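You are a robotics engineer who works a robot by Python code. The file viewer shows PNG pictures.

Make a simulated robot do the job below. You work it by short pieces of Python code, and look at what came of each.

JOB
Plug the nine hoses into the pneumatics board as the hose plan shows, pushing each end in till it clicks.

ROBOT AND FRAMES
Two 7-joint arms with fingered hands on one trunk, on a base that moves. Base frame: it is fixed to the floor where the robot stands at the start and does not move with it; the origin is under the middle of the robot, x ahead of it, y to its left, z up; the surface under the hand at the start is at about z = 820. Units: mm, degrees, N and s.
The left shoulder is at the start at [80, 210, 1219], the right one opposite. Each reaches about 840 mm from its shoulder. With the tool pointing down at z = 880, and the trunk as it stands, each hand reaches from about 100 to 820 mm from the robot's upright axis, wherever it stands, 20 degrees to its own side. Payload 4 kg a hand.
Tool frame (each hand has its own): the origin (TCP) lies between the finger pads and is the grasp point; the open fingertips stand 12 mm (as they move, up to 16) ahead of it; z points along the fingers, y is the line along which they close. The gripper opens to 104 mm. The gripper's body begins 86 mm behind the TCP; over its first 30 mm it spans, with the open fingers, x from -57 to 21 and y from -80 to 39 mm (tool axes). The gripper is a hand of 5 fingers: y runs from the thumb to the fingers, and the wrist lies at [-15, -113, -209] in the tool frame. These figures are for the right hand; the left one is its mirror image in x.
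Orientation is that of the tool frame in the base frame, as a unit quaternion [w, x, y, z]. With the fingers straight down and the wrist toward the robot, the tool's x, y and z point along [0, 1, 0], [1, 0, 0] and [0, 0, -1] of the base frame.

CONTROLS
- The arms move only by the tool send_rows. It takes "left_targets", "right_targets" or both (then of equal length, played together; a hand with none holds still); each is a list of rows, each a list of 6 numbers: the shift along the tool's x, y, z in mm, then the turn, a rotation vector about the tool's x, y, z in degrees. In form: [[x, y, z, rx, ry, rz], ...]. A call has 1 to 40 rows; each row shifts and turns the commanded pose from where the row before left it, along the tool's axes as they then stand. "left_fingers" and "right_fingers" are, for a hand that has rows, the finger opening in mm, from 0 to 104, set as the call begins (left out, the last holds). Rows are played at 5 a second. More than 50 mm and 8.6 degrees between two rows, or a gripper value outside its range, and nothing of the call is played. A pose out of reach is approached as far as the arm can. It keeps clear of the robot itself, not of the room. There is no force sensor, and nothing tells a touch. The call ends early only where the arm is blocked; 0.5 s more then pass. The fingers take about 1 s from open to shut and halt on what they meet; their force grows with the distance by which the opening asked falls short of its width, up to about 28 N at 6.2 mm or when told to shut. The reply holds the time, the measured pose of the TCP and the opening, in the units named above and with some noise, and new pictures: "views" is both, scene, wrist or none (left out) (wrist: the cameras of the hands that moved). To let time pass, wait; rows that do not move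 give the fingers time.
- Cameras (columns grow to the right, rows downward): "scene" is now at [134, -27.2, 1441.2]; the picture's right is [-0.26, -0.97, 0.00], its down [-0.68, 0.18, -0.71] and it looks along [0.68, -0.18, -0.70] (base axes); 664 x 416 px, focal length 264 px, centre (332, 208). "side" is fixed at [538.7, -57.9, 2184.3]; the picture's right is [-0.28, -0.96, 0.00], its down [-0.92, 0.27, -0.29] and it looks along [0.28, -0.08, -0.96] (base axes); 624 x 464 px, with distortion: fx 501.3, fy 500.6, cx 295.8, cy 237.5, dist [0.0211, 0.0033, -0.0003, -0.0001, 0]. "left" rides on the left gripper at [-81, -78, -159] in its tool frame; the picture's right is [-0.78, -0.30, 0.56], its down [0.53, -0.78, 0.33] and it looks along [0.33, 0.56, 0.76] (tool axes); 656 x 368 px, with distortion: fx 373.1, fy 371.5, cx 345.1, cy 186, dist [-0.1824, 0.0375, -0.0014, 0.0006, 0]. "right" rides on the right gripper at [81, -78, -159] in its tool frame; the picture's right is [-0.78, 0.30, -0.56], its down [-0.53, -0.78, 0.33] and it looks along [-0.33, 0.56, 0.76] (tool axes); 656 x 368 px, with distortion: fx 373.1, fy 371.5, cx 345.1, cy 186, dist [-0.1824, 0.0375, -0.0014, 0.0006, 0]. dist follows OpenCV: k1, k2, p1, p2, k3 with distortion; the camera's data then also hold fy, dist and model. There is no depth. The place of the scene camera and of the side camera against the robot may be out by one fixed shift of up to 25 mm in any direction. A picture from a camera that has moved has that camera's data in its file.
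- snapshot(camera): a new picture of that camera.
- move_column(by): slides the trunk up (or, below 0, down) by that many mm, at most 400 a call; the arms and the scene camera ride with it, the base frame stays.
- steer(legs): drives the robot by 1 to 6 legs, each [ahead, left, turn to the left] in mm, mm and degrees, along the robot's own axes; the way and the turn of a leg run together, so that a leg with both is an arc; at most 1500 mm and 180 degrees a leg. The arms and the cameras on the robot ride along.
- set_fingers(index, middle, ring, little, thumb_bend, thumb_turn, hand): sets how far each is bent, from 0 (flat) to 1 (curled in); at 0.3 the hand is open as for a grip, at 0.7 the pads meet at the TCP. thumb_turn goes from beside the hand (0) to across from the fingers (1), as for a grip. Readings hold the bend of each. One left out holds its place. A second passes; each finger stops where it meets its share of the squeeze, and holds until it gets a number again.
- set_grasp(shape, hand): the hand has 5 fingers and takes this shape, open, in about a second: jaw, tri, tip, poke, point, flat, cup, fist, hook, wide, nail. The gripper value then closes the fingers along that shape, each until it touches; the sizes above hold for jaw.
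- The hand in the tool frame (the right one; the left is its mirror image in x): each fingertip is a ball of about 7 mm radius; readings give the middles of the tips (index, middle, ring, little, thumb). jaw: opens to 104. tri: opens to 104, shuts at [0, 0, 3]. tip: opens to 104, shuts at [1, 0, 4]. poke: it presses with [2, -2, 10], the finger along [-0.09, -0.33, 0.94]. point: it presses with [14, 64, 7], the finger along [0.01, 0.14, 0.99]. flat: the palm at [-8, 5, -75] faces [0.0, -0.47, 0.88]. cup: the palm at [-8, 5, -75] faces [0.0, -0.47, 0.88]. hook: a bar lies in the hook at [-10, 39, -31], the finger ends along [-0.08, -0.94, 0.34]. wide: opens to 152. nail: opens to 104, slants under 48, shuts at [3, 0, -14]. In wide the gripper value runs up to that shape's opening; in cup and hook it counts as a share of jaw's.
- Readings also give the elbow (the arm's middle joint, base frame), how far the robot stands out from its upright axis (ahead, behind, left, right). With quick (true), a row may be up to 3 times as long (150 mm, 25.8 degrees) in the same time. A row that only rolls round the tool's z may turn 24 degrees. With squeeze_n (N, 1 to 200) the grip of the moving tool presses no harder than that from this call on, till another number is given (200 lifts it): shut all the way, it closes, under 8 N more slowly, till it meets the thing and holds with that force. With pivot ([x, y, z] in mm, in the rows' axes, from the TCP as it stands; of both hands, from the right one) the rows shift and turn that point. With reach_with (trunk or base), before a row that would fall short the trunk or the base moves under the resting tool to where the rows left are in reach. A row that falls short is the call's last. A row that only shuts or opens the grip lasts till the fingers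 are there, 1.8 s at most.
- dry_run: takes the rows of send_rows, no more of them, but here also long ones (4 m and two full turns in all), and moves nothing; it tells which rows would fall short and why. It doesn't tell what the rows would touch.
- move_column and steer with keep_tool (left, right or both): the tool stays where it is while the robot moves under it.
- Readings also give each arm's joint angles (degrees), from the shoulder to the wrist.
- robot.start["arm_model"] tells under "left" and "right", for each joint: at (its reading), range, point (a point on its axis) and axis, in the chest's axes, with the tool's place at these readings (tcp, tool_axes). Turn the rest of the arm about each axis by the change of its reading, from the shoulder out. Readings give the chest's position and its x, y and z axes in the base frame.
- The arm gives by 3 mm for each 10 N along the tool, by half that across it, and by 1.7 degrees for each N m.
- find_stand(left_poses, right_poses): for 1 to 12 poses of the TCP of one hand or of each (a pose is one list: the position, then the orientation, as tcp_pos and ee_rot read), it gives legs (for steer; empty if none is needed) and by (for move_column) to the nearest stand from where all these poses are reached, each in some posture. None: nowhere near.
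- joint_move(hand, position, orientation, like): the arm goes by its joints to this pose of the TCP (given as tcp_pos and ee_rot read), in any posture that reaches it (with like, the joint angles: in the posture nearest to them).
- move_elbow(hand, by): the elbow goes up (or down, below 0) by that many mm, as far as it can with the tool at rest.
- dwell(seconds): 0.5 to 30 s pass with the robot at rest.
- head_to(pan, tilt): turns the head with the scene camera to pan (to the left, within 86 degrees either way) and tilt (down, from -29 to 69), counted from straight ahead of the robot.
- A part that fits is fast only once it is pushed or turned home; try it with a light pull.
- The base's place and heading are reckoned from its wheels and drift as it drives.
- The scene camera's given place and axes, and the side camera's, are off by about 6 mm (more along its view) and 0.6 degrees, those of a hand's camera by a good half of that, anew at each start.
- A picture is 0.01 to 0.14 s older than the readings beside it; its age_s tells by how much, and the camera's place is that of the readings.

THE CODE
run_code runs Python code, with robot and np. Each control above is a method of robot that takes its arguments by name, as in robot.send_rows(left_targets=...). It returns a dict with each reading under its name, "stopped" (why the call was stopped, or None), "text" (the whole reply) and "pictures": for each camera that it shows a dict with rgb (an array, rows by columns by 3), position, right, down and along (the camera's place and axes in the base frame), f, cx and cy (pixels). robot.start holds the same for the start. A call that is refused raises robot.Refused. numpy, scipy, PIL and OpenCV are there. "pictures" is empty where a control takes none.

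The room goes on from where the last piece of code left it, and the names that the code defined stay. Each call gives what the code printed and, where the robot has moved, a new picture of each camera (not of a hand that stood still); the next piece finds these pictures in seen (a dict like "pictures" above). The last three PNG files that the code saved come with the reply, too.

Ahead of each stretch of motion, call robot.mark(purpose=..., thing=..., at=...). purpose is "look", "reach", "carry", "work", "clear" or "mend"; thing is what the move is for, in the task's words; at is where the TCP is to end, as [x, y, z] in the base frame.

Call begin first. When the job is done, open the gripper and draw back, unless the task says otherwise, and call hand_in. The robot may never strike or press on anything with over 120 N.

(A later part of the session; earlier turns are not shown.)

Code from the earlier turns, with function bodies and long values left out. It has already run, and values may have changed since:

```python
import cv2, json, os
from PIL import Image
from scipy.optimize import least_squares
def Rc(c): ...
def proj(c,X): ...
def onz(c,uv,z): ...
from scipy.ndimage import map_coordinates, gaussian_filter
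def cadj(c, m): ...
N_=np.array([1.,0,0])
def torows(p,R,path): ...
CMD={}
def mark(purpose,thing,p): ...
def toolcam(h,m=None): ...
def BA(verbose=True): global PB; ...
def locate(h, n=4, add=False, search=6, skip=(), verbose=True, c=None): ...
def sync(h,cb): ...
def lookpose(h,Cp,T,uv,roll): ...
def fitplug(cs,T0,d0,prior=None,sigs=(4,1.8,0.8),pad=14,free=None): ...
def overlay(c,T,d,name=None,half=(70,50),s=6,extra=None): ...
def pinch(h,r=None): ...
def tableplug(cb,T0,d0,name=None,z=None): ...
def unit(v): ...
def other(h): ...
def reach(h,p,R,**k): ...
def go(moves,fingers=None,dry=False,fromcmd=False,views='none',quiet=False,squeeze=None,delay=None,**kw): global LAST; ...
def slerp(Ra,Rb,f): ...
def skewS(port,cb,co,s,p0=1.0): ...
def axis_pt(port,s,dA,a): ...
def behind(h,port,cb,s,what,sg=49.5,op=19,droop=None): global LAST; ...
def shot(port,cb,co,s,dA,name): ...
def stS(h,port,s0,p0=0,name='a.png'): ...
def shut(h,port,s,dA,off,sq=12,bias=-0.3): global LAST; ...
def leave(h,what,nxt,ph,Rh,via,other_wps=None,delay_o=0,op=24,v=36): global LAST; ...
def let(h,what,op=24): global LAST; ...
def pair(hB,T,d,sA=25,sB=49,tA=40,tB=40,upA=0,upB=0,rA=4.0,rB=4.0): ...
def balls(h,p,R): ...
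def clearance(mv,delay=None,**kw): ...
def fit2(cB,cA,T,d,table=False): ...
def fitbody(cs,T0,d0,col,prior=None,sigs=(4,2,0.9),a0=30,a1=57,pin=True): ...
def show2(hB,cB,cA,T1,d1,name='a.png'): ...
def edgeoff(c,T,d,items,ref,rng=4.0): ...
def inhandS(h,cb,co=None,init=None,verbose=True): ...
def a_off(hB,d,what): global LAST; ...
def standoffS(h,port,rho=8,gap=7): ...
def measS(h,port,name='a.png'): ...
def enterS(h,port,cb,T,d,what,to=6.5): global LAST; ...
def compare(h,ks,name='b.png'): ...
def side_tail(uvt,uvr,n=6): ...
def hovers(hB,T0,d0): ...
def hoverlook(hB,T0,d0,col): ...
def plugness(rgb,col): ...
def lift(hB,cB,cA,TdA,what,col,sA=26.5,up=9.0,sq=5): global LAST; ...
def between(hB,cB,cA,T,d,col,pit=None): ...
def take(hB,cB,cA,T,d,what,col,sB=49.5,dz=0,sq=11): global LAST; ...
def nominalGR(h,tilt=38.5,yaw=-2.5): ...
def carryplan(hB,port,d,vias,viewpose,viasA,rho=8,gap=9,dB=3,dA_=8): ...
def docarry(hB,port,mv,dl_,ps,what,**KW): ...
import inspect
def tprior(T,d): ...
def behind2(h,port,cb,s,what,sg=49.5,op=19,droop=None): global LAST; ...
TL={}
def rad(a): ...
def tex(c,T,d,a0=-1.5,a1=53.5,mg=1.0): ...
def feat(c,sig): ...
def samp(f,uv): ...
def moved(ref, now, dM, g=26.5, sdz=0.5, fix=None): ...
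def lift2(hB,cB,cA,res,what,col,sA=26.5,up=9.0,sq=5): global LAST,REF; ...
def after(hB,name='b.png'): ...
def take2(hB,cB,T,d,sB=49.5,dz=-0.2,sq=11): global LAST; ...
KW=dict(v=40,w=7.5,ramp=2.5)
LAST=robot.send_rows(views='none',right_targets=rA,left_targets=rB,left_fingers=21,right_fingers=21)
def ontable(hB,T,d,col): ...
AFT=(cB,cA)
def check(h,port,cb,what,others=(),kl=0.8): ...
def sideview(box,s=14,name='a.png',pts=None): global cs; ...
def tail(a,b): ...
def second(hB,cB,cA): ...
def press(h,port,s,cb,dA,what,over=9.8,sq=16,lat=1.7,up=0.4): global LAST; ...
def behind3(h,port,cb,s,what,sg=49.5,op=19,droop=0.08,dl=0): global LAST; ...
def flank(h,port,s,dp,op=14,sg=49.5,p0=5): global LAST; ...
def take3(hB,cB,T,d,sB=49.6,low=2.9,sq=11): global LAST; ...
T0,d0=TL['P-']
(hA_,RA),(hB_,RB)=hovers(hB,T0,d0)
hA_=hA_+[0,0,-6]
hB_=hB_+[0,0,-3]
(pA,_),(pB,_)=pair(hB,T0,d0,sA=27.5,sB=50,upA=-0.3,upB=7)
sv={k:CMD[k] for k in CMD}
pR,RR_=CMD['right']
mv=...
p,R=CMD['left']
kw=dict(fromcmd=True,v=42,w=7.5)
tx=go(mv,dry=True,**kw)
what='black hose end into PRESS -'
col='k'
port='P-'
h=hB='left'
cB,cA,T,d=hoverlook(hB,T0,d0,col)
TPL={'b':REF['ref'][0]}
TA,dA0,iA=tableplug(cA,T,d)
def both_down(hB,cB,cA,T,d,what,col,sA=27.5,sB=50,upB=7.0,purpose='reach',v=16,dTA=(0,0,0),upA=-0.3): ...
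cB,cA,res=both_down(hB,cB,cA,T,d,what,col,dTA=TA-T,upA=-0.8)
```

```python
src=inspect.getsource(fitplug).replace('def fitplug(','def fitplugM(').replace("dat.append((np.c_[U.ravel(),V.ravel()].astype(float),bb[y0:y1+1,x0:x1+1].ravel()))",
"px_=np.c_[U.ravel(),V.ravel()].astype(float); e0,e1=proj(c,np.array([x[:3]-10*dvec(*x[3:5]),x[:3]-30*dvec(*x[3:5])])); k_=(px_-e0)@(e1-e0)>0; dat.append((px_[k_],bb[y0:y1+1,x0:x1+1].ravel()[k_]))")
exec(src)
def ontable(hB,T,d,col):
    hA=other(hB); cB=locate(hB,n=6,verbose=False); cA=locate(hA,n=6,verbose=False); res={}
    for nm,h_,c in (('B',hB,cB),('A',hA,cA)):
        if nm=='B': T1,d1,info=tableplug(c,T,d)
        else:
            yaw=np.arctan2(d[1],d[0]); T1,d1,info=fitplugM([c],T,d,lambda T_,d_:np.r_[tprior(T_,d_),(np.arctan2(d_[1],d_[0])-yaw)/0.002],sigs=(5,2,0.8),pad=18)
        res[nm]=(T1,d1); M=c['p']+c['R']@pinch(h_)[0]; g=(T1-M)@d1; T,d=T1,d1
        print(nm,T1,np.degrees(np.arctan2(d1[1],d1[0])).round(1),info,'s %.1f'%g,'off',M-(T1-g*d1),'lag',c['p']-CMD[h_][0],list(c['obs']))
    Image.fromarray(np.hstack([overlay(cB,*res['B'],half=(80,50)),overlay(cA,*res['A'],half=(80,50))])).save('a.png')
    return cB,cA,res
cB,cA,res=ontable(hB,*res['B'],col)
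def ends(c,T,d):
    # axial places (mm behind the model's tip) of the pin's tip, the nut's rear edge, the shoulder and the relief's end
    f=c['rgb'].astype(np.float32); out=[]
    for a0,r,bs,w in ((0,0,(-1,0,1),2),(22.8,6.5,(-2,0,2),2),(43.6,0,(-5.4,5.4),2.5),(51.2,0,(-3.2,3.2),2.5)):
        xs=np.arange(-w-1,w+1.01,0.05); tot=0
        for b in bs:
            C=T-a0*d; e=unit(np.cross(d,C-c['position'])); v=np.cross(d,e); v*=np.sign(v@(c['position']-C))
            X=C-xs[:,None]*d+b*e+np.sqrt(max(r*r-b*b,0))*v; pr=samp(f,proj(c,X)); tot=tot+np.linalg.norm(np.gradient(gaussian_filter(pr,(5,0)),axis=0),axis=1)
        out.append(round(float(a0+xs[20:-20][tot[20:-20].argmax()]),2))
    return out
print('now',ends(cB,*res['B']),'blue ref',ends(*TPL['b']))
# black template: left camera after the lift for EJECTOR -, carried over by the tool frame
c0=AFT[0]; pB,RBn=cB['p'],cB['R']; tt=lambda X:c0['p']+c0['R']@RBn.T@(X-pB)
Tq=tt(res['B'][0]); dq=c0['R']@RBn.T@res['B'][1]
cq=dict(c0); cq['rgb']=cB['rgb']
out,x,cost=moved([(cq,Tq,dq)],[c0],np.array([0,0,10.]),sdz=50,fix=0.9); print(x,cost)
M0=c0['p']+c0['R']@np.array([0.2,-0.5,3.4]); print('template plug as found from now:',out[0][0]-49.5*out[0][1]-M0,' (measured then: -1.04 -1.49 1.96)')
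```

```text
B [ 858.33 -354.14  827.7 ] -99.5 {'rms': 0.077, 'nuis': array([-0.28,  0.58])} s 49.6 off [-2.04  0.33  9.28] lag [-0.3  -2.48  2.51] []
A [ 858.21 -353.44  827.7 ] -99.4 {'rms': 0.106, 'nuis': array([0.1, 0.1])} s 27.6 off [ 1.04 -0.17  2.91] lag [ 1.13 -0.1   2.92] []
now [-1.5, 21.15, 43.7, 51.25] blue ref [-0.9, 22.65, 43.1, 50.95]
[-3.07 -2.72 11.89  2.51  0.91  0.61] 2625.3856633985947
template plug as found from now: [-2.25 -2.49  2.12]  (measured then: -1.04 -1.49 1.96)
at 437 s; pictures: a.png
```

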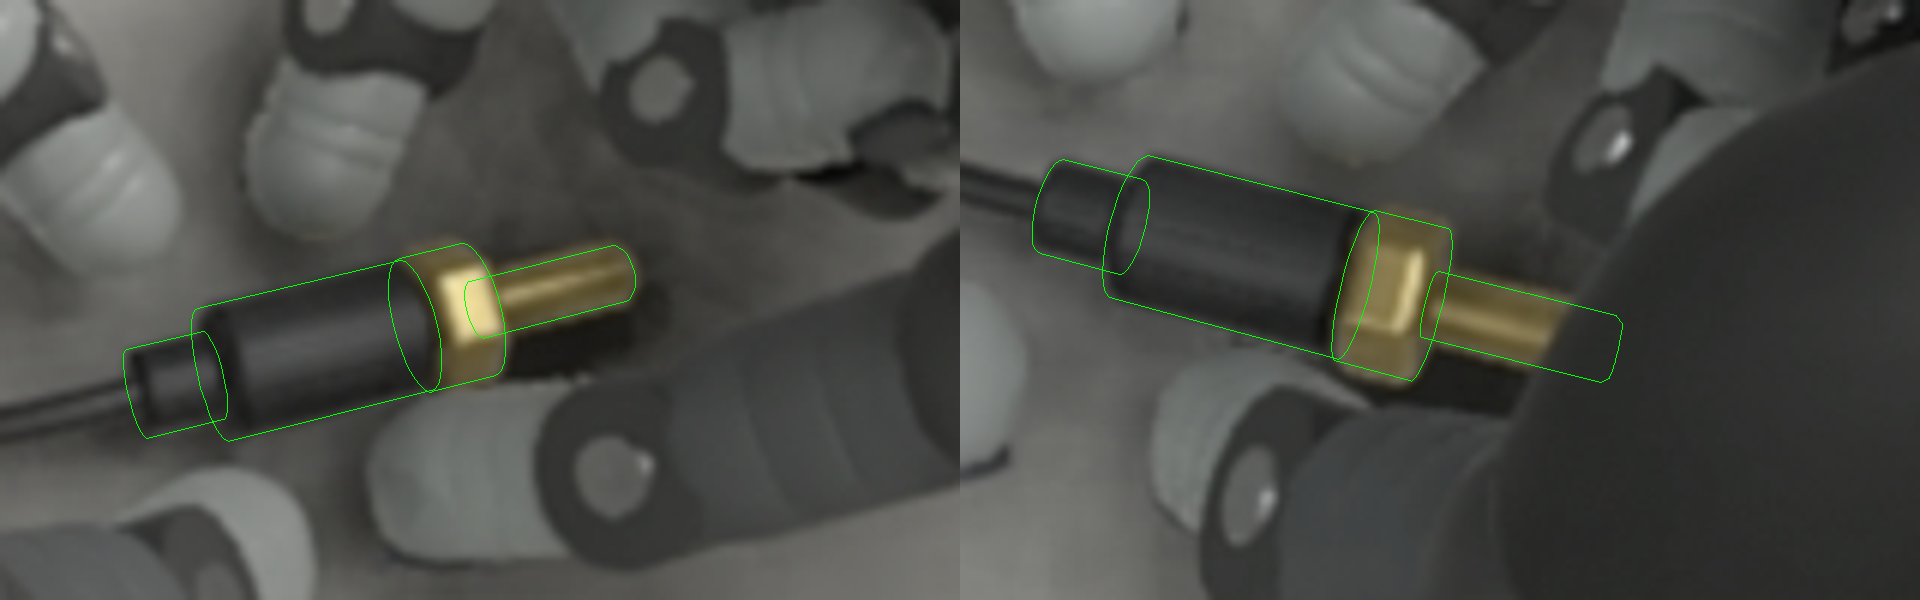

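```python
TPL['k']=(cB,)+tuple(res['B'])
cB,cA,T,d=lift2(hB,cB,cA,res,what,col,sA=27.6,up=10.8); second(hB,cB,cA)
```

```text
A gap 24.7 t 439.3
pinch travel [ 0.5  -1.33 11.9 ] plug motion [-0.1  -0.82  9.81  0.72  1.3   0.9   0.91] cost 3636
B to go [ 1.04 -0.73  0.06] B gap 35.6 lagB [ 0.3  -2.97  2.46]
B only [-0.75  0.18 11.9   0.92  0.85  0.9 ] 2158 [0.3  0.29 2.33]
at 439 s; pictures: scene, right, side, b.png
```

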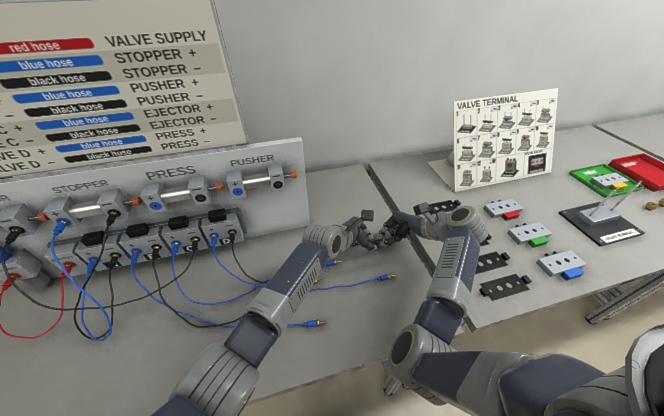

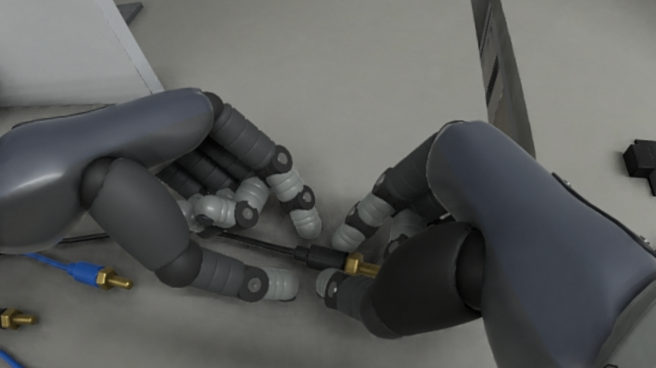

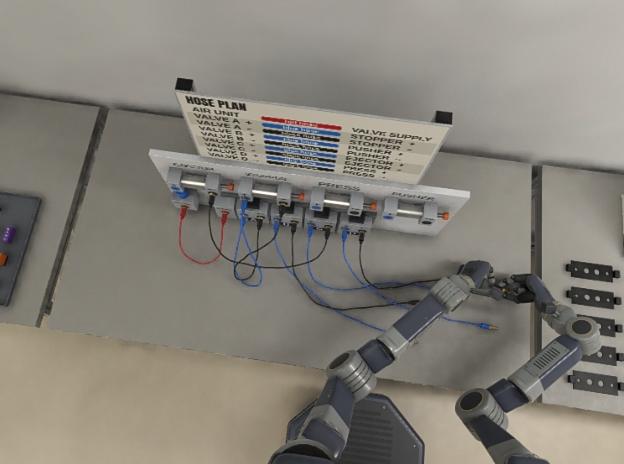

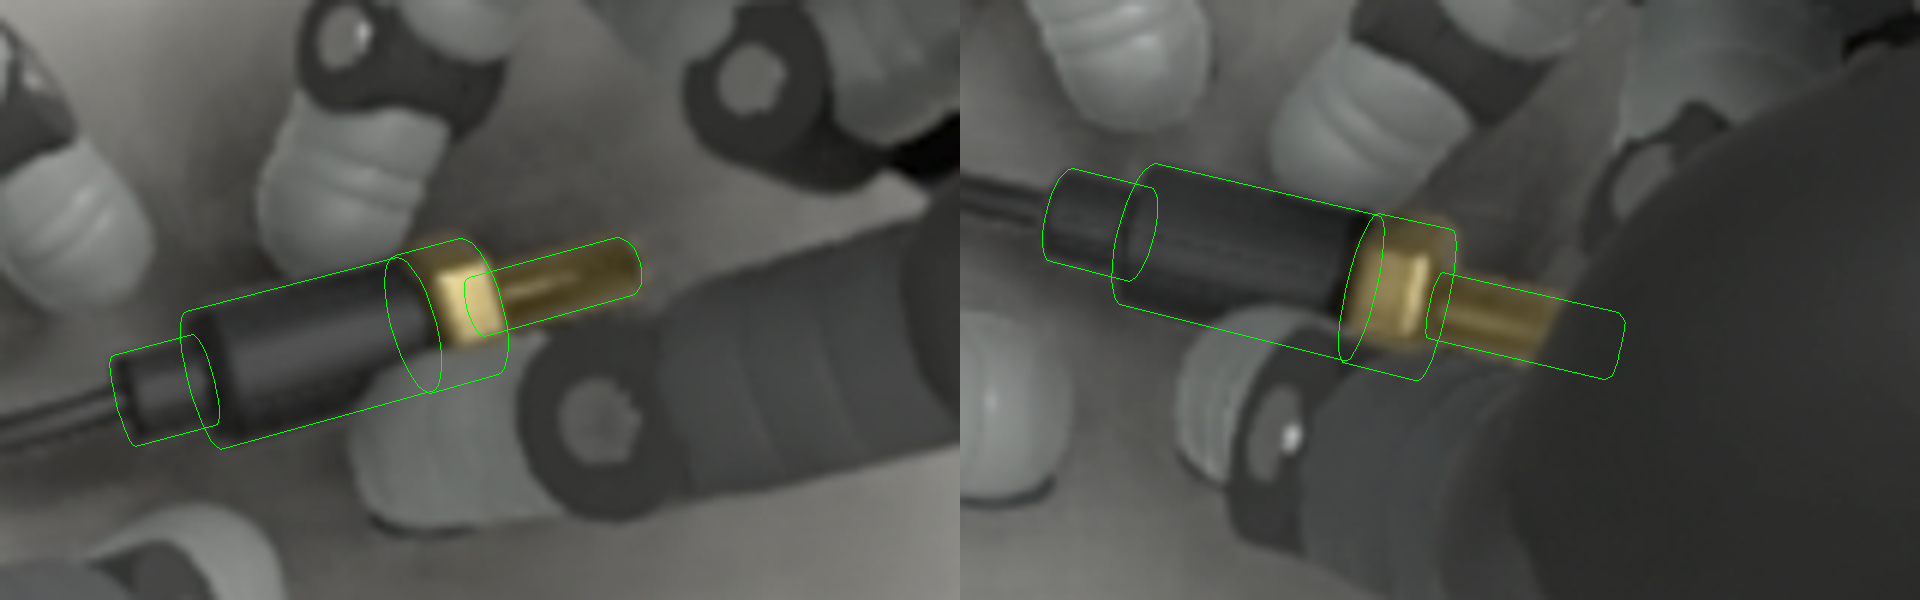

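```python
def ego(c0,c1,z=823.0,verbose=True):
    # correct c1's pose on bench features seen in both pictures
    g0,g1=[cv2.GaussianBlur(np.log(c['rgb'].astype(np.float32).mean(-1)+8),(0,0),0.8) for c in (c0,c1)]
    n8=lambda g:np.clip((g-cv2.GaussianBlur(g,(0,0),12))*220+128,0,255).astype(np.uint8); a,b=n8(g0),n8(g1)
    P=cv2.goodFeaturesToTrack(a,500,0.02,5,blockSize=5).reshape(-1,2)
    X=np.array([onz(c0,uv,z) for uv in P]); Q=proj(c1,X).astype(np.float32)
    Q1,ok,err=cv2.calcOpticalFlowPyrLK(a,b,P.reshape(-1,1,2),Q.reshape(-1,1,2).copy(),winSize=(15,15),maxLevel=0,flags=cv2.OPTFLOW_USE_INITIAL_FLOW,criteria=(3,40,0.003))
    Q1=Q1.reshape(-1,2); k=(ok.ravel()>0)&(np.linalg.norm(Q1-Q,axis=1)<3.0)&(err.ravel()<14)
    bad=np.zeros(len(P),bool)
    for hh in ('left','right'):
        C,r=balls(hh,*CMD[hh]); uv=proj(c0,C); dist=np.linalg.norm(C-c0['position'],axis=1); fr=(C-c0['position'])@c0['along']>30
        bad|=(np.linalg.norm(P[:,None]-uv[None,fr],axis=2)<(373*(r+12)/dist)[None,fr]).any(1)
    k&=~bad
    s=least_squares(lambda m:np.r_[((proj(cadj(c1,m),X[k])-Q1[k])/0.3).ravel(),m[:3]/0.5,m[3:]/0.08],np.zeros(6),loss='cauchy',f_scale=1.0)
    c2=cadj(c1,s.x); r=np.linalg.norm(proj(c2,X[k])-Q1[k],axis=1)
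    if verbose: print('  ego',k.sum(),'inl',(r<0.5).sum(),s.x,'shift',c2['position']-c1['position'])
    tc=toolcam('left' if np.linalg.norm(c1['p']-CMD['left'][0])<np.linalg.norm(c1['p']-CMD['right'][0]) else 'right'); R=Rc(c2).T@Rc(tc); c2['R']=R; c2['p']=c2['position']-R@tc['position']
    im=c0['rgb'].copy()
    for uv,rr in zip(P[k],r): cv2.circle(im,(int(uv[0]),int(uv[1])),2,(0,255,0) if rr<0.5 else (255,0,0),-1)
    return c2,im
cB2,i1=ego(REF['ref'][0][0],cB); cA2,i2=ego(REF['ref'][1][0],cA); Image.fromarray(np.hstack([i1,i2])).save('a.png')
print('B moved',cB2['p']-REF['ref'][0][0]['p'],'A moved',cA2['p']-REF['ref'][1][0]['p'],'by readings',cB['p']-REF['ref'][0][0]['p'],cA['p']-REF['ref'][1][0]['p'])
MA=cA2['p']+cA2['R']@pinch('right')[0]; dM=np.r_[(MA-REF['C0'])[:2],(MA-REF['M0'])[2]]; MB=cB2['p']+cB2['R']@pinch(hB)[0]
for sdz in (0.5,5):
    out,x,cost=moved(REF['ref'],[cB2,cA2],dM,sdz=sdz); print(dM,x,round(cost),out[0][0]-49.5*out[0][1]-MB)
```

```text
ego 22 inl 20 [-0.09  0.2  -1.04 -0.09 -0.09  0.02] shift [-0.59  0.47  0.75]
  ego 8 inl 5 [-0.7   0.03  0.48 -0.16 -0.04  0.15] shift [ 0.13  0.75 -0.36]
B moved [-0.09  0.4   0.55] A moved [-2.61  0.17 11.37] by readings [ 0.6  -0.49 -0.05] [-2.23 -0.76 11.89]
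[ 0.12 -0.39 11.38] [-0.75 -0.05 10.11  0.62  1.58  0.9   0.91] 3553 [ 1.12 -0.86 -0.35]
[ 0.12 -0.39 11.38] [-0.71 -0.09  9.99  0.53  1.78  0.9   0.91] 3480 [ 1.19 -0.91 -0.55]
at 439 s; pictures: a.png
```

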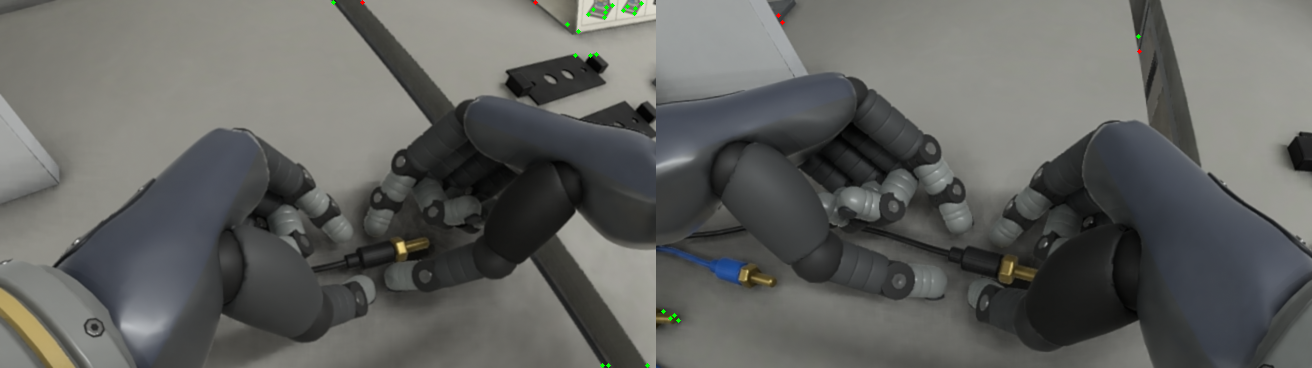

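```python
cB,cA,T,d=take3(hB,cB,T,d,low=2.5)
view=lookpose('right',PB[port]+(-220,-320,125),PB[port]-25*N_,(190,130),10)
mv,dl_,ps=carryplan(hB,port,d,[((835,-180,930),0.25),((805,-20,1005),0.65),((820,80,1040),0.95)],view,[((840,-310,960),0.35),((845,-215,1040),0.8)],rho=8,dB=2,dA_=6)
clearance(mv,dl_,**KW); print(go(mv,fromcmd=True,delay=dl_,dry=True,**KW)[:200])
for hh in mv: print(hh,[reach(hh,*w) for w in mv[hh]])
```

```text
B to go [ 1.05 -0.63  0.05] command [ 1.22 -0.73 -0.39]
[-0.8, 9.5, 4.3] [-0.2, -10.3, 3.1] 440.6
pinch travel [ 0.63 -1.42 12.09] plug motion [ 1.19 -0.69  8.23  0.6   0.2   0.92  0.9 ] cost 4469
B to go [ 1.23 -0.71  0.1 ] B gap 19.8 lagB [ 0.   -1.35  1.33]
rows 21 hand gap [5, 5, 5, 8, 24, 52, 84, 115, 142, 160, 171, 177, 178, 174, 165, 157, 155, 149, 152, 154, 156, 157] 
  board gap [26, 26, 26, 25, 30, 37, 37, 37, 39, 46, 56, 61, 57, 52, 44, 34, 27, 23, 23, 23, 23, 23]
every row is in reach
left fingertips at the last pose, as now bent (base frame): [[867.0, -278.0, 1033.0], [826.0, -268.0, 1071.0], [808.0, -265.0, 1067.0], [796.0, -262.0, 1065.0], [858.0, -294.0, 1
left [43, 48, 20, 30, 30, 30, 30]
right [40, 36, 43, 54]
at 441 s; pictures: scene, left, side, a.png
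```

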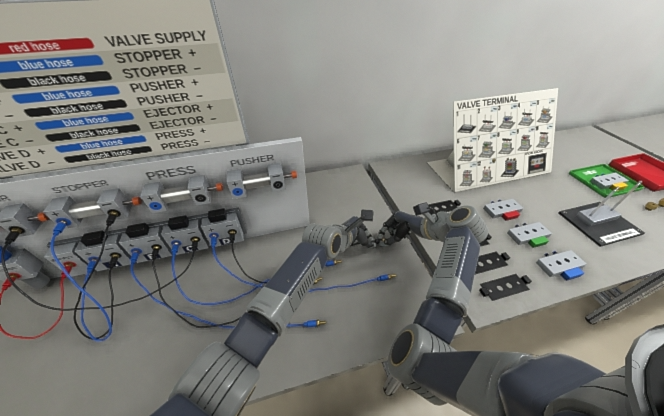

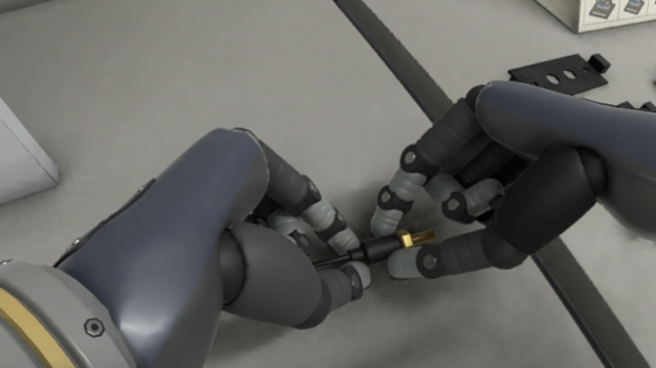

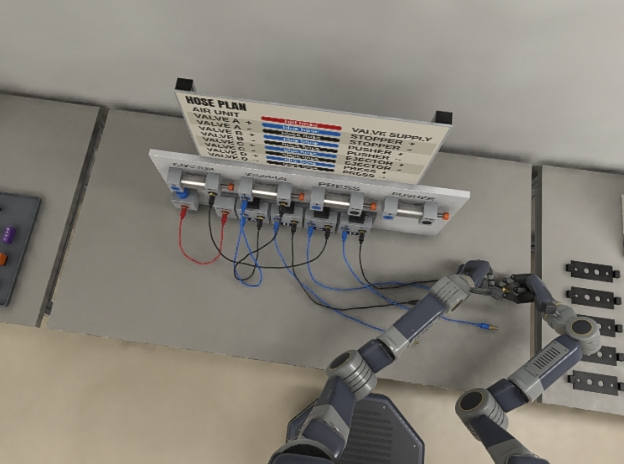

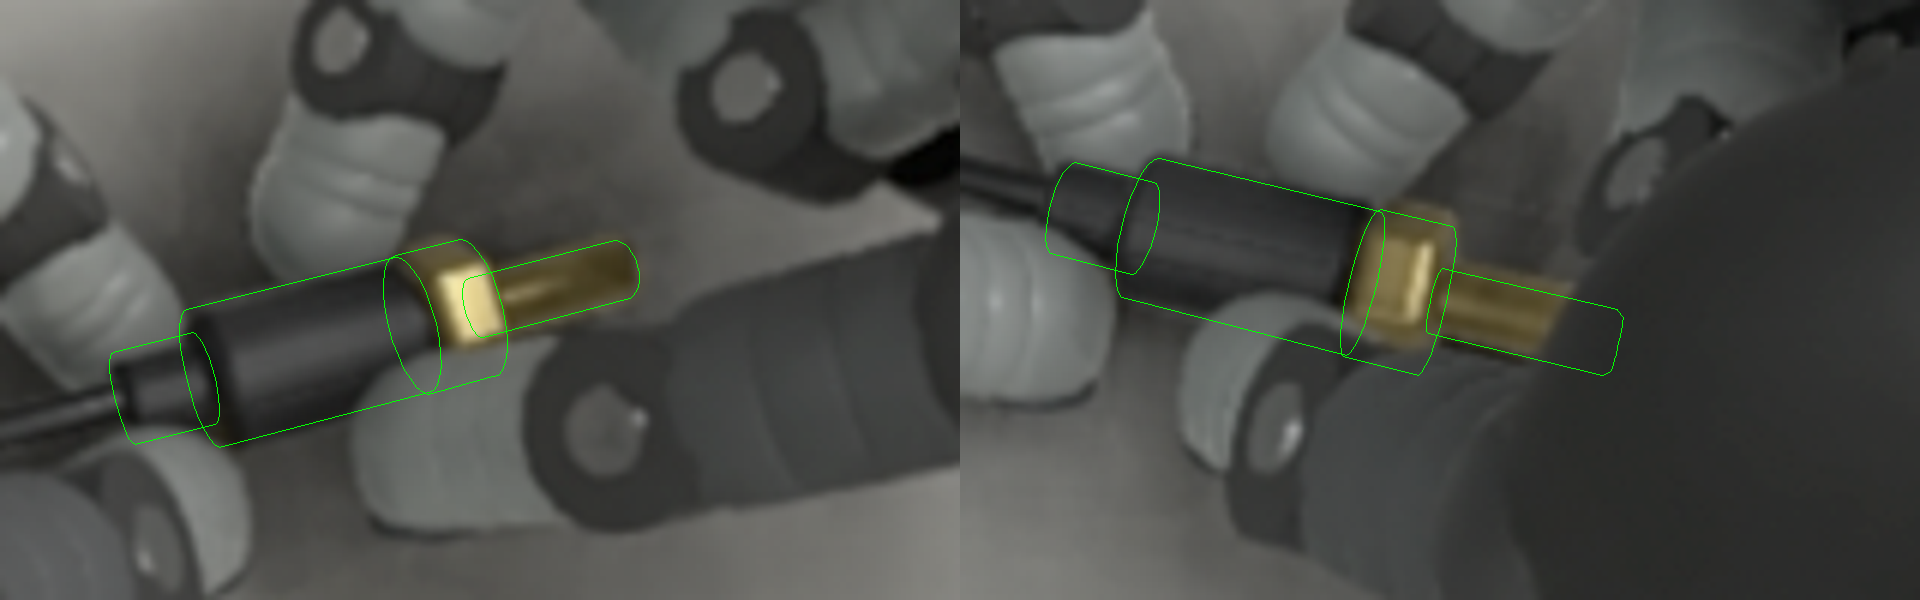

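```python
cb,T,d=docarry(hB,port,mv,dl_,ps,what,**KW)
```

```text
inhand tip [-39.39  -8.13  33.86] tilt 37.6 yaw -10.1 s 50.8 e -0.14 y 1.03 w 17.0 [0.0] [9.0] {'rms': 0.062, 'nuis': array([-0.15,  0.17])}
  inhand tip [-39.31  -8.4   32.77] tilt 40.2 yaw -9.0 s 50.0 e -3.2 y -0.28 w 17.0 [0.0, 0.1, -0.0, -0.0, 0.0, -0.2] [9.1, 4.5, 3.1] {'rms': 0.065, 'nuis': array([-0.25,  0.25])}
stereo [-4.31 -3.74  1.09] [-6.8 -0.9] ['S-', 'P+', 'P-', 'A-', 'B-', 'D-', 'SUP'] t 446.5
at 447 s; pictures: scene, right, left, side, a.png
```

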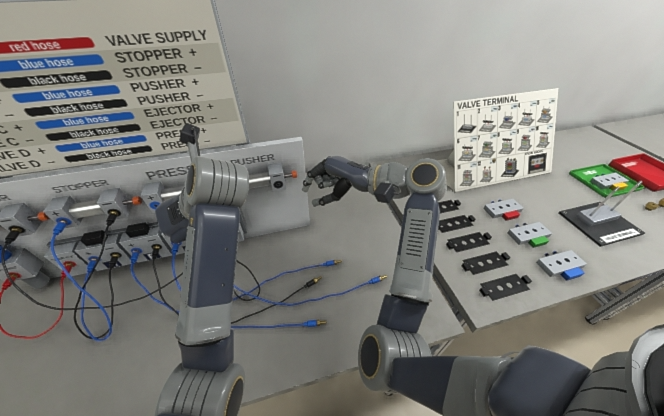

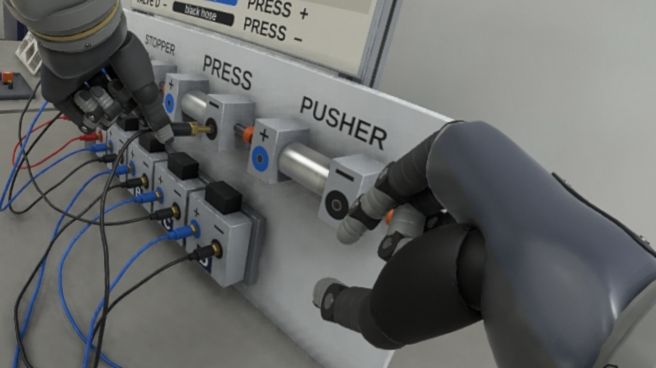

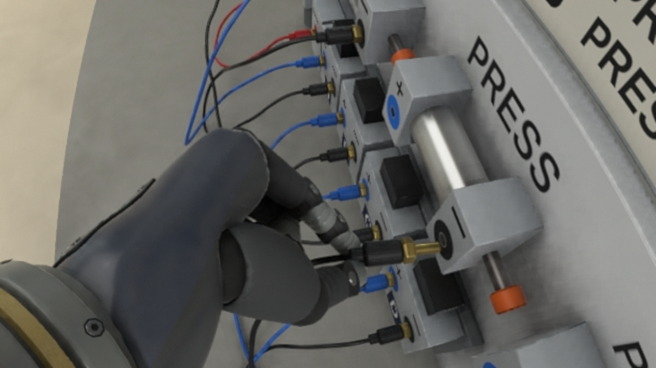

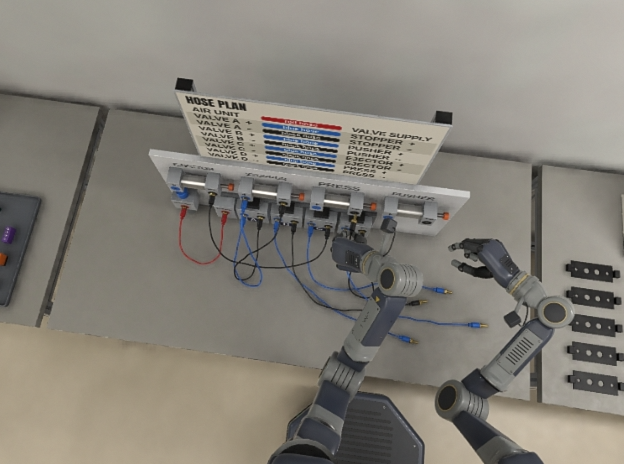

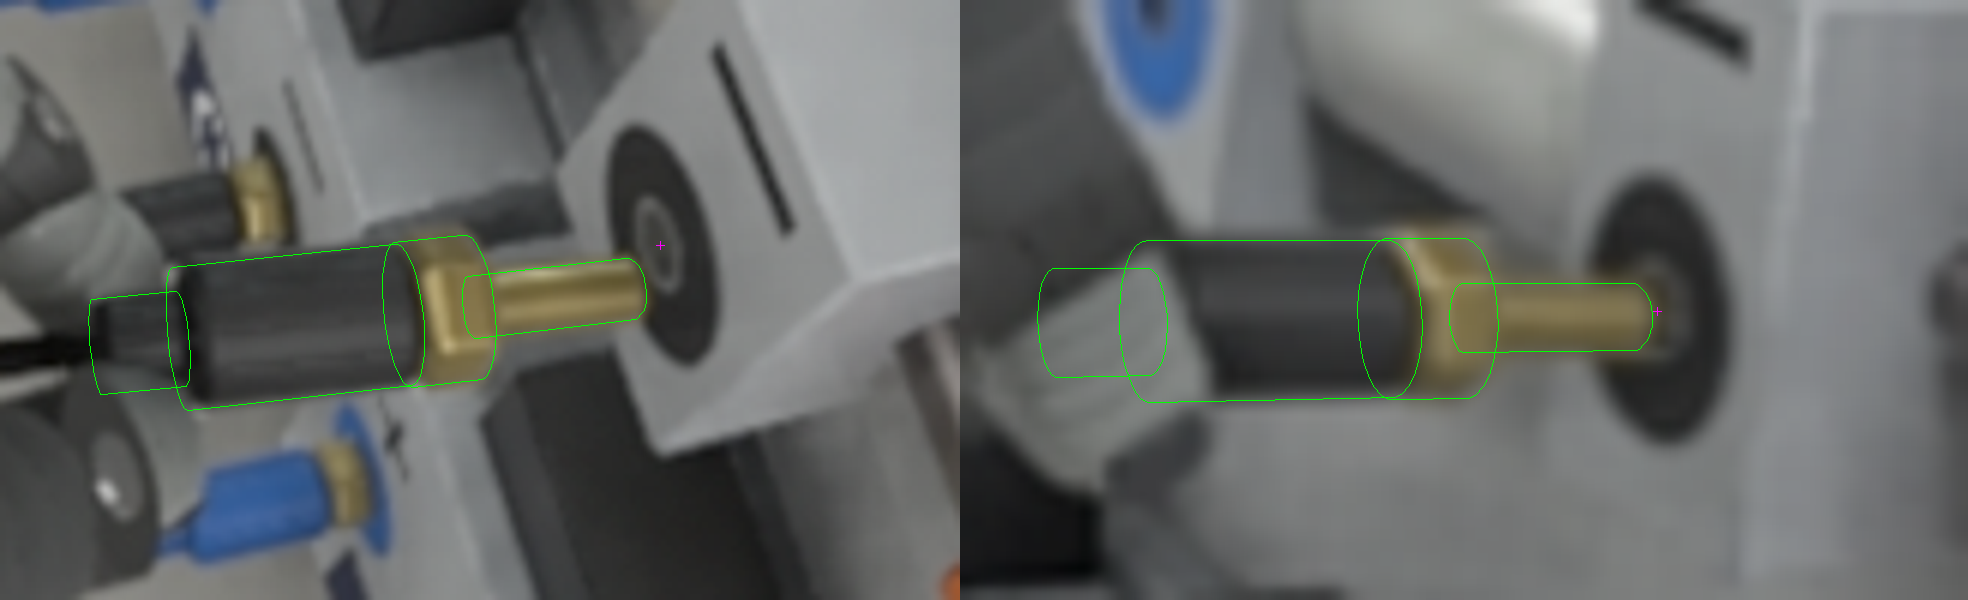

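```python
s,cb,dA=enterS(h,port,cb,T,d,what,to=10.0)
```

```text
inhand tip [-39.22  -8.17  33.04] tilt 40.4 yaw -8.6 s 50.0 e -3.13 y -0.38 w 17.0 [0.0, 0.1, -0.0, 0.0, -0.1, -0.1] [6.4, 7.3, 2.5] {'rms': 0.074, 'nuis': array([-0.46,  0.42])}
stereo [-4.88 -0.65  0.03] [ 0.1 -0.1] ['S-', 'P+', 'P-', 'A-', 'B-', 'D-', 'SUP'] t 447.9
depth 7.46 relief l (1.6, 7.6) lag [-1.15  0.41 -0.19] rot [-0.04  0.26  0.06] pinch [-41.22   1.02  -3.66] idx [-0.8, 8.1, 4.2] th [1.9, -7.7, 3.0] t 449.6
skewS [-1.3  0.4] [(np.float64(0.85), 17.0), (np.float64(0.1), 7.6)]
  grip s 48.7 off axis [ 0.01 -3.37] gap 16.1
at 450 s; pictures: scene, left, side, b.png, a.png
```

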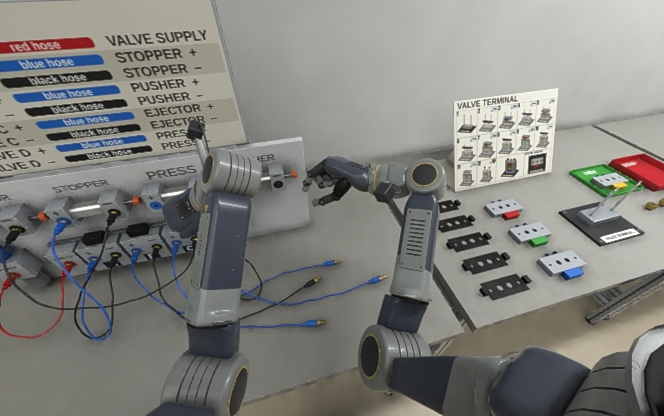

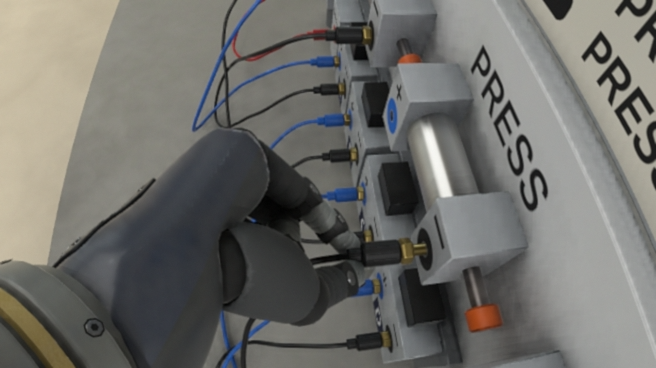

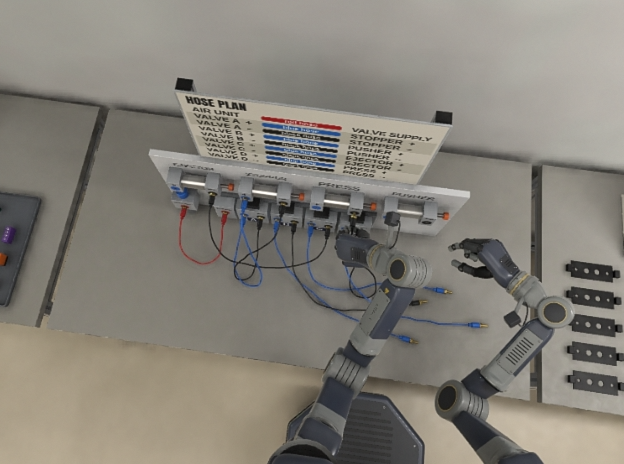

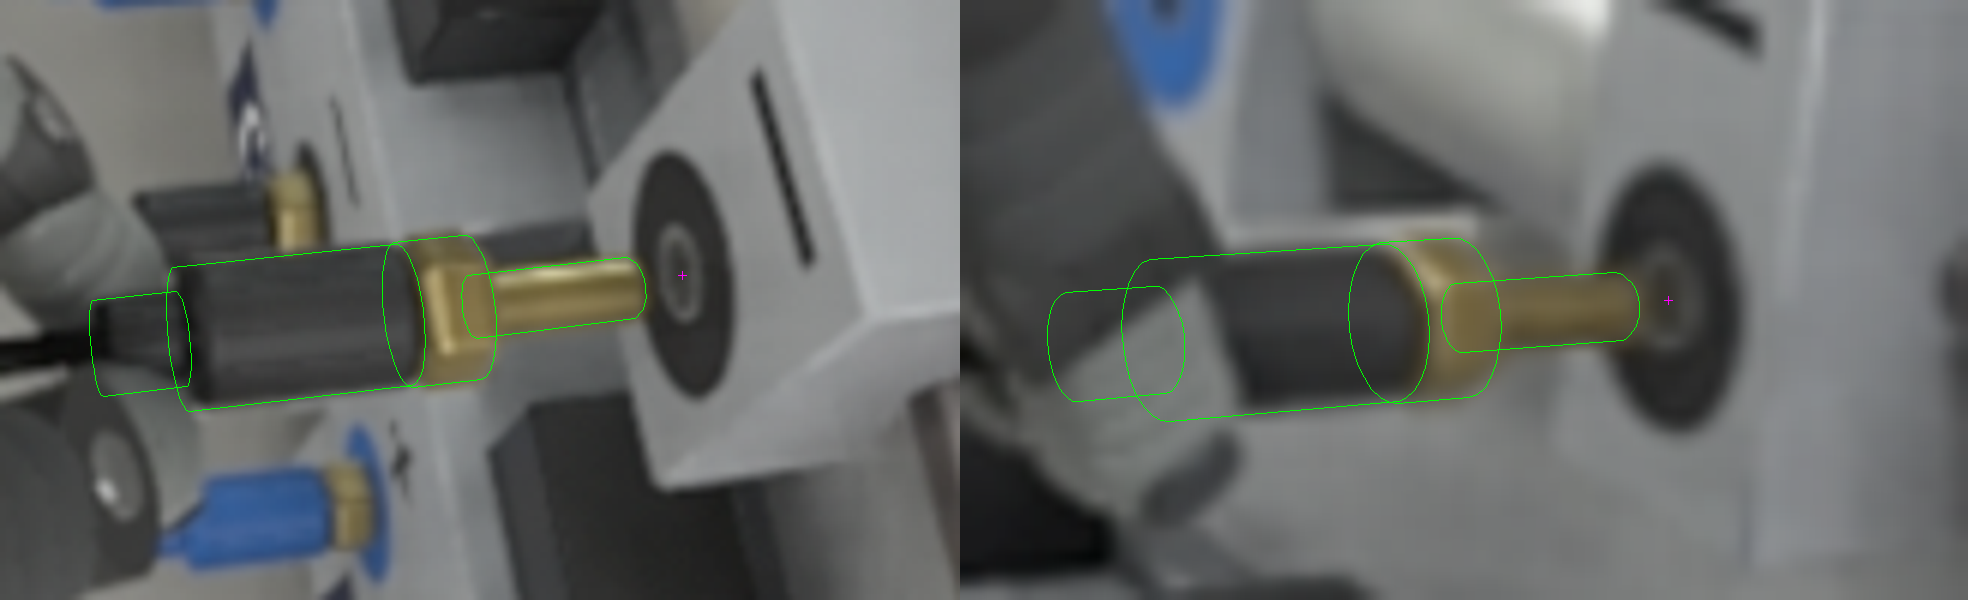

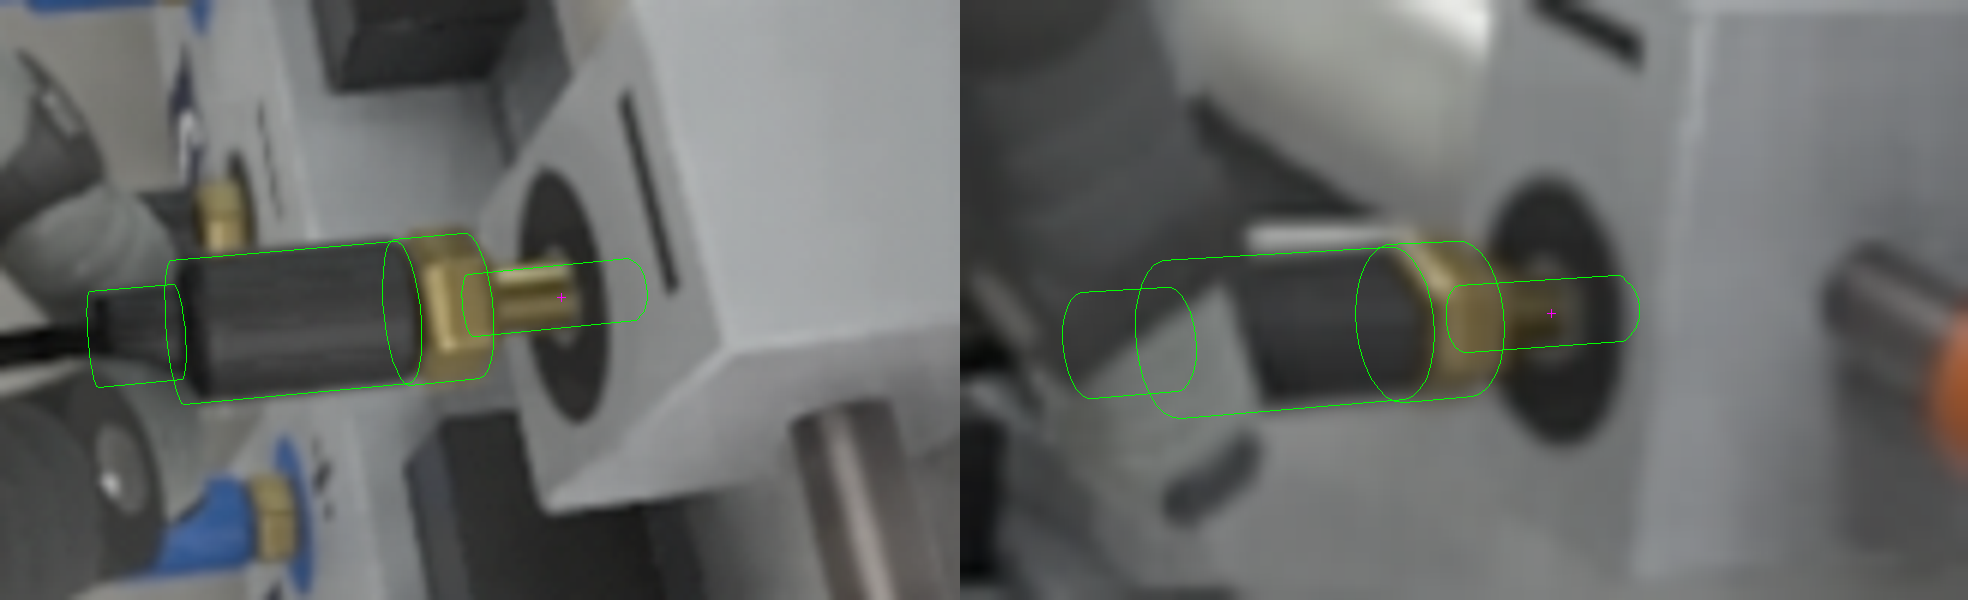

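```python
mark('work','take '+what+' behind its shoulder',CMD[h][0]+[-1,-0.8,0.8])
s,cb,dA,off=flank(h,port,s,[-1.2,-0.8,0.7],p0=3.5)
```

```text
skewS [-0.   3.3] [(np.float64(-0.7), 23.3), (np.float64(-2.25), 3.1)]
depth 7.4 pinch [-40.63   0.26  -1.71] off [-1.36 -0.26 -0.86] lag [-0.12  0.3  -0.22] (array([-0.85,  0.05,  3.1 ]), array([-0.06,  1.  ,  0.07]), np.float64(29.018959319727507))
at 451 s; pictures: scene, left, side, b.png
```

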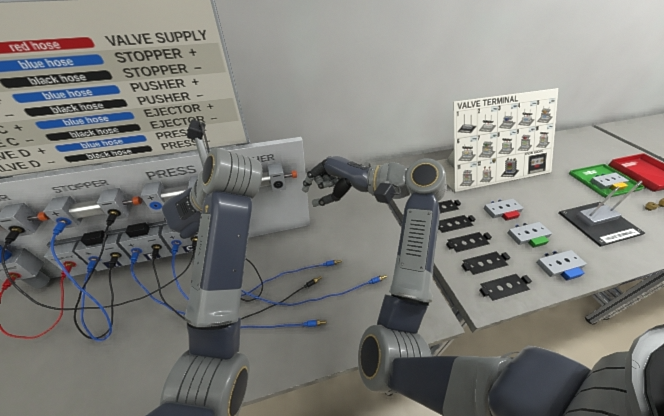

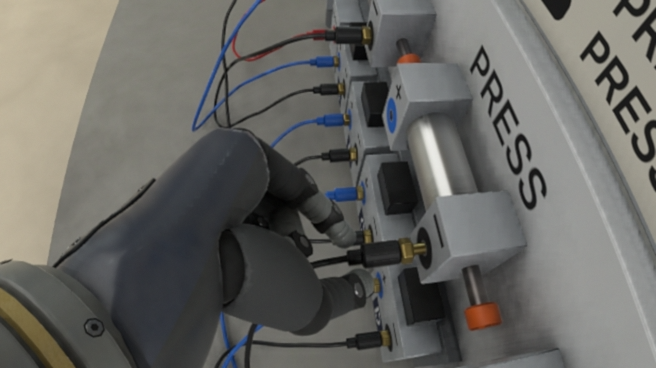

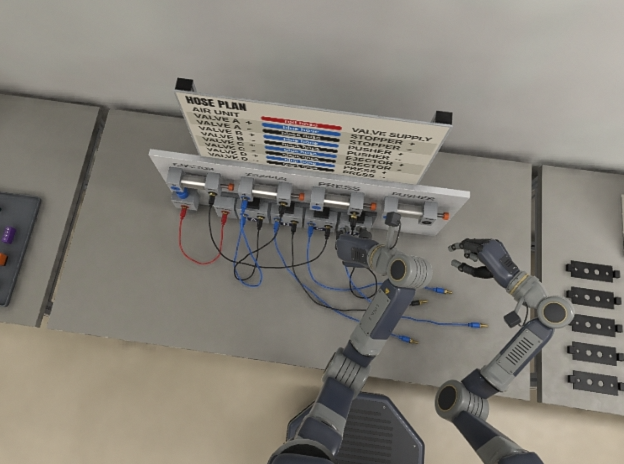

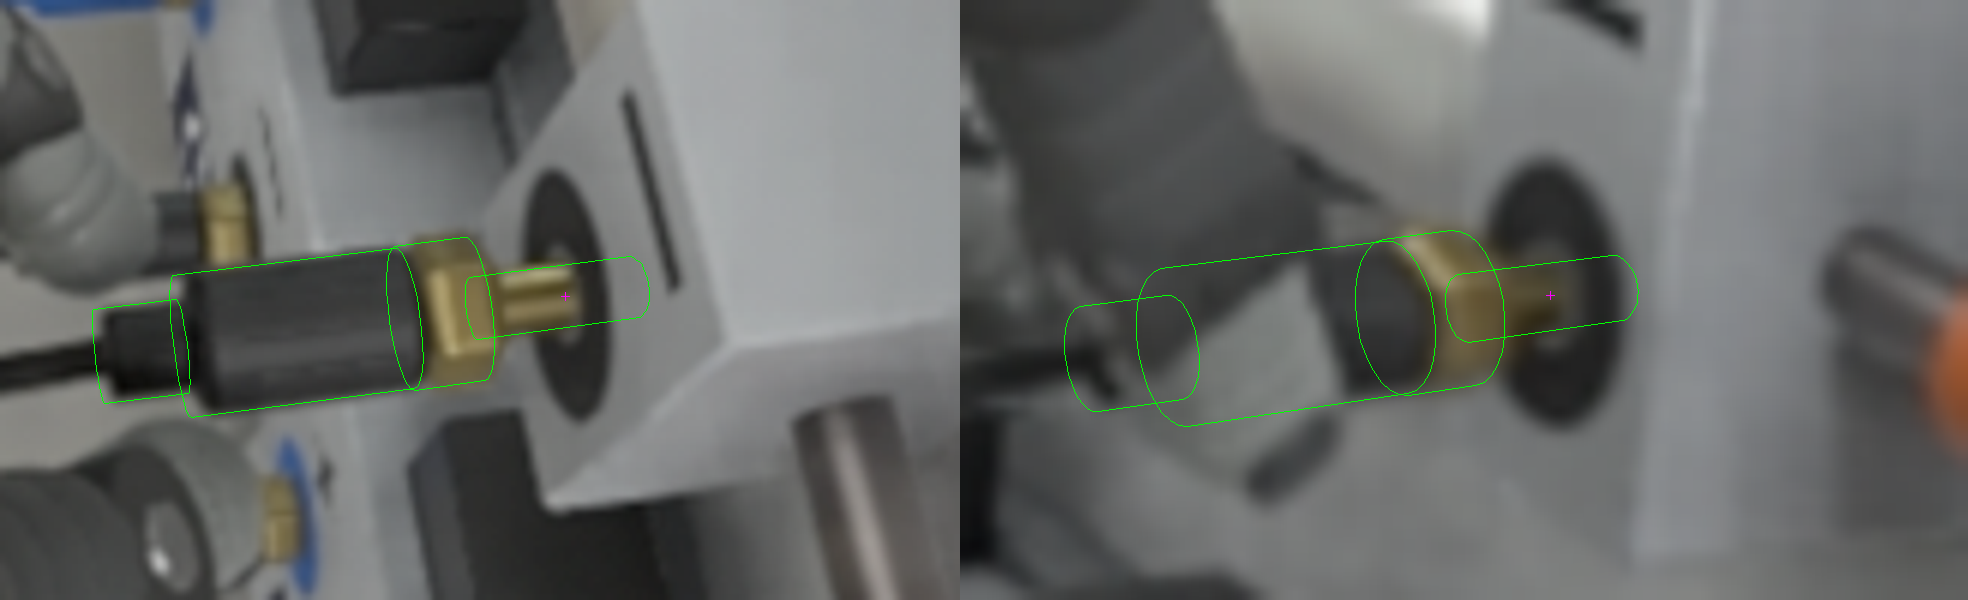

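```python
def shut2(h,port,s,dA,dp,sq=12):
    global LAST
    p,R=CMD[h]; q=p+np.array(dp,float)
    LAST=robot.send_rows(views='none',squeeze_n=sq,**{h+'_targets':torows(p,R,[(q,R)]*4),h+'_fingers':0}); CMD[h]=(q,R)
    return stS(h,port,s,np.degrees(dA[2]))
s,cb,dA=shut2(h,port,s,dA,[-1.2,-0.2,-0.5])
```

```text
depth 7.39 relief l (-0.2, 6.4) lag [-0.   -0.49 -0.37] rot [-0.02  0.18 -0.05] pinch [-41.85  -0.5   -2.67] idx [-1.1, 9.7, 3.6] th [-0.1, -9.0, 2.9] t 452.2
skewS [0.8 3.1] [(np.float64(-1.25), 15.3), (np.float64(-2.35), 6.4)]
  grip s 49.2 off axis [ 0.13 -0.26] gap 18.7
at 452 s; pictures: scene, left, side, a.png
```

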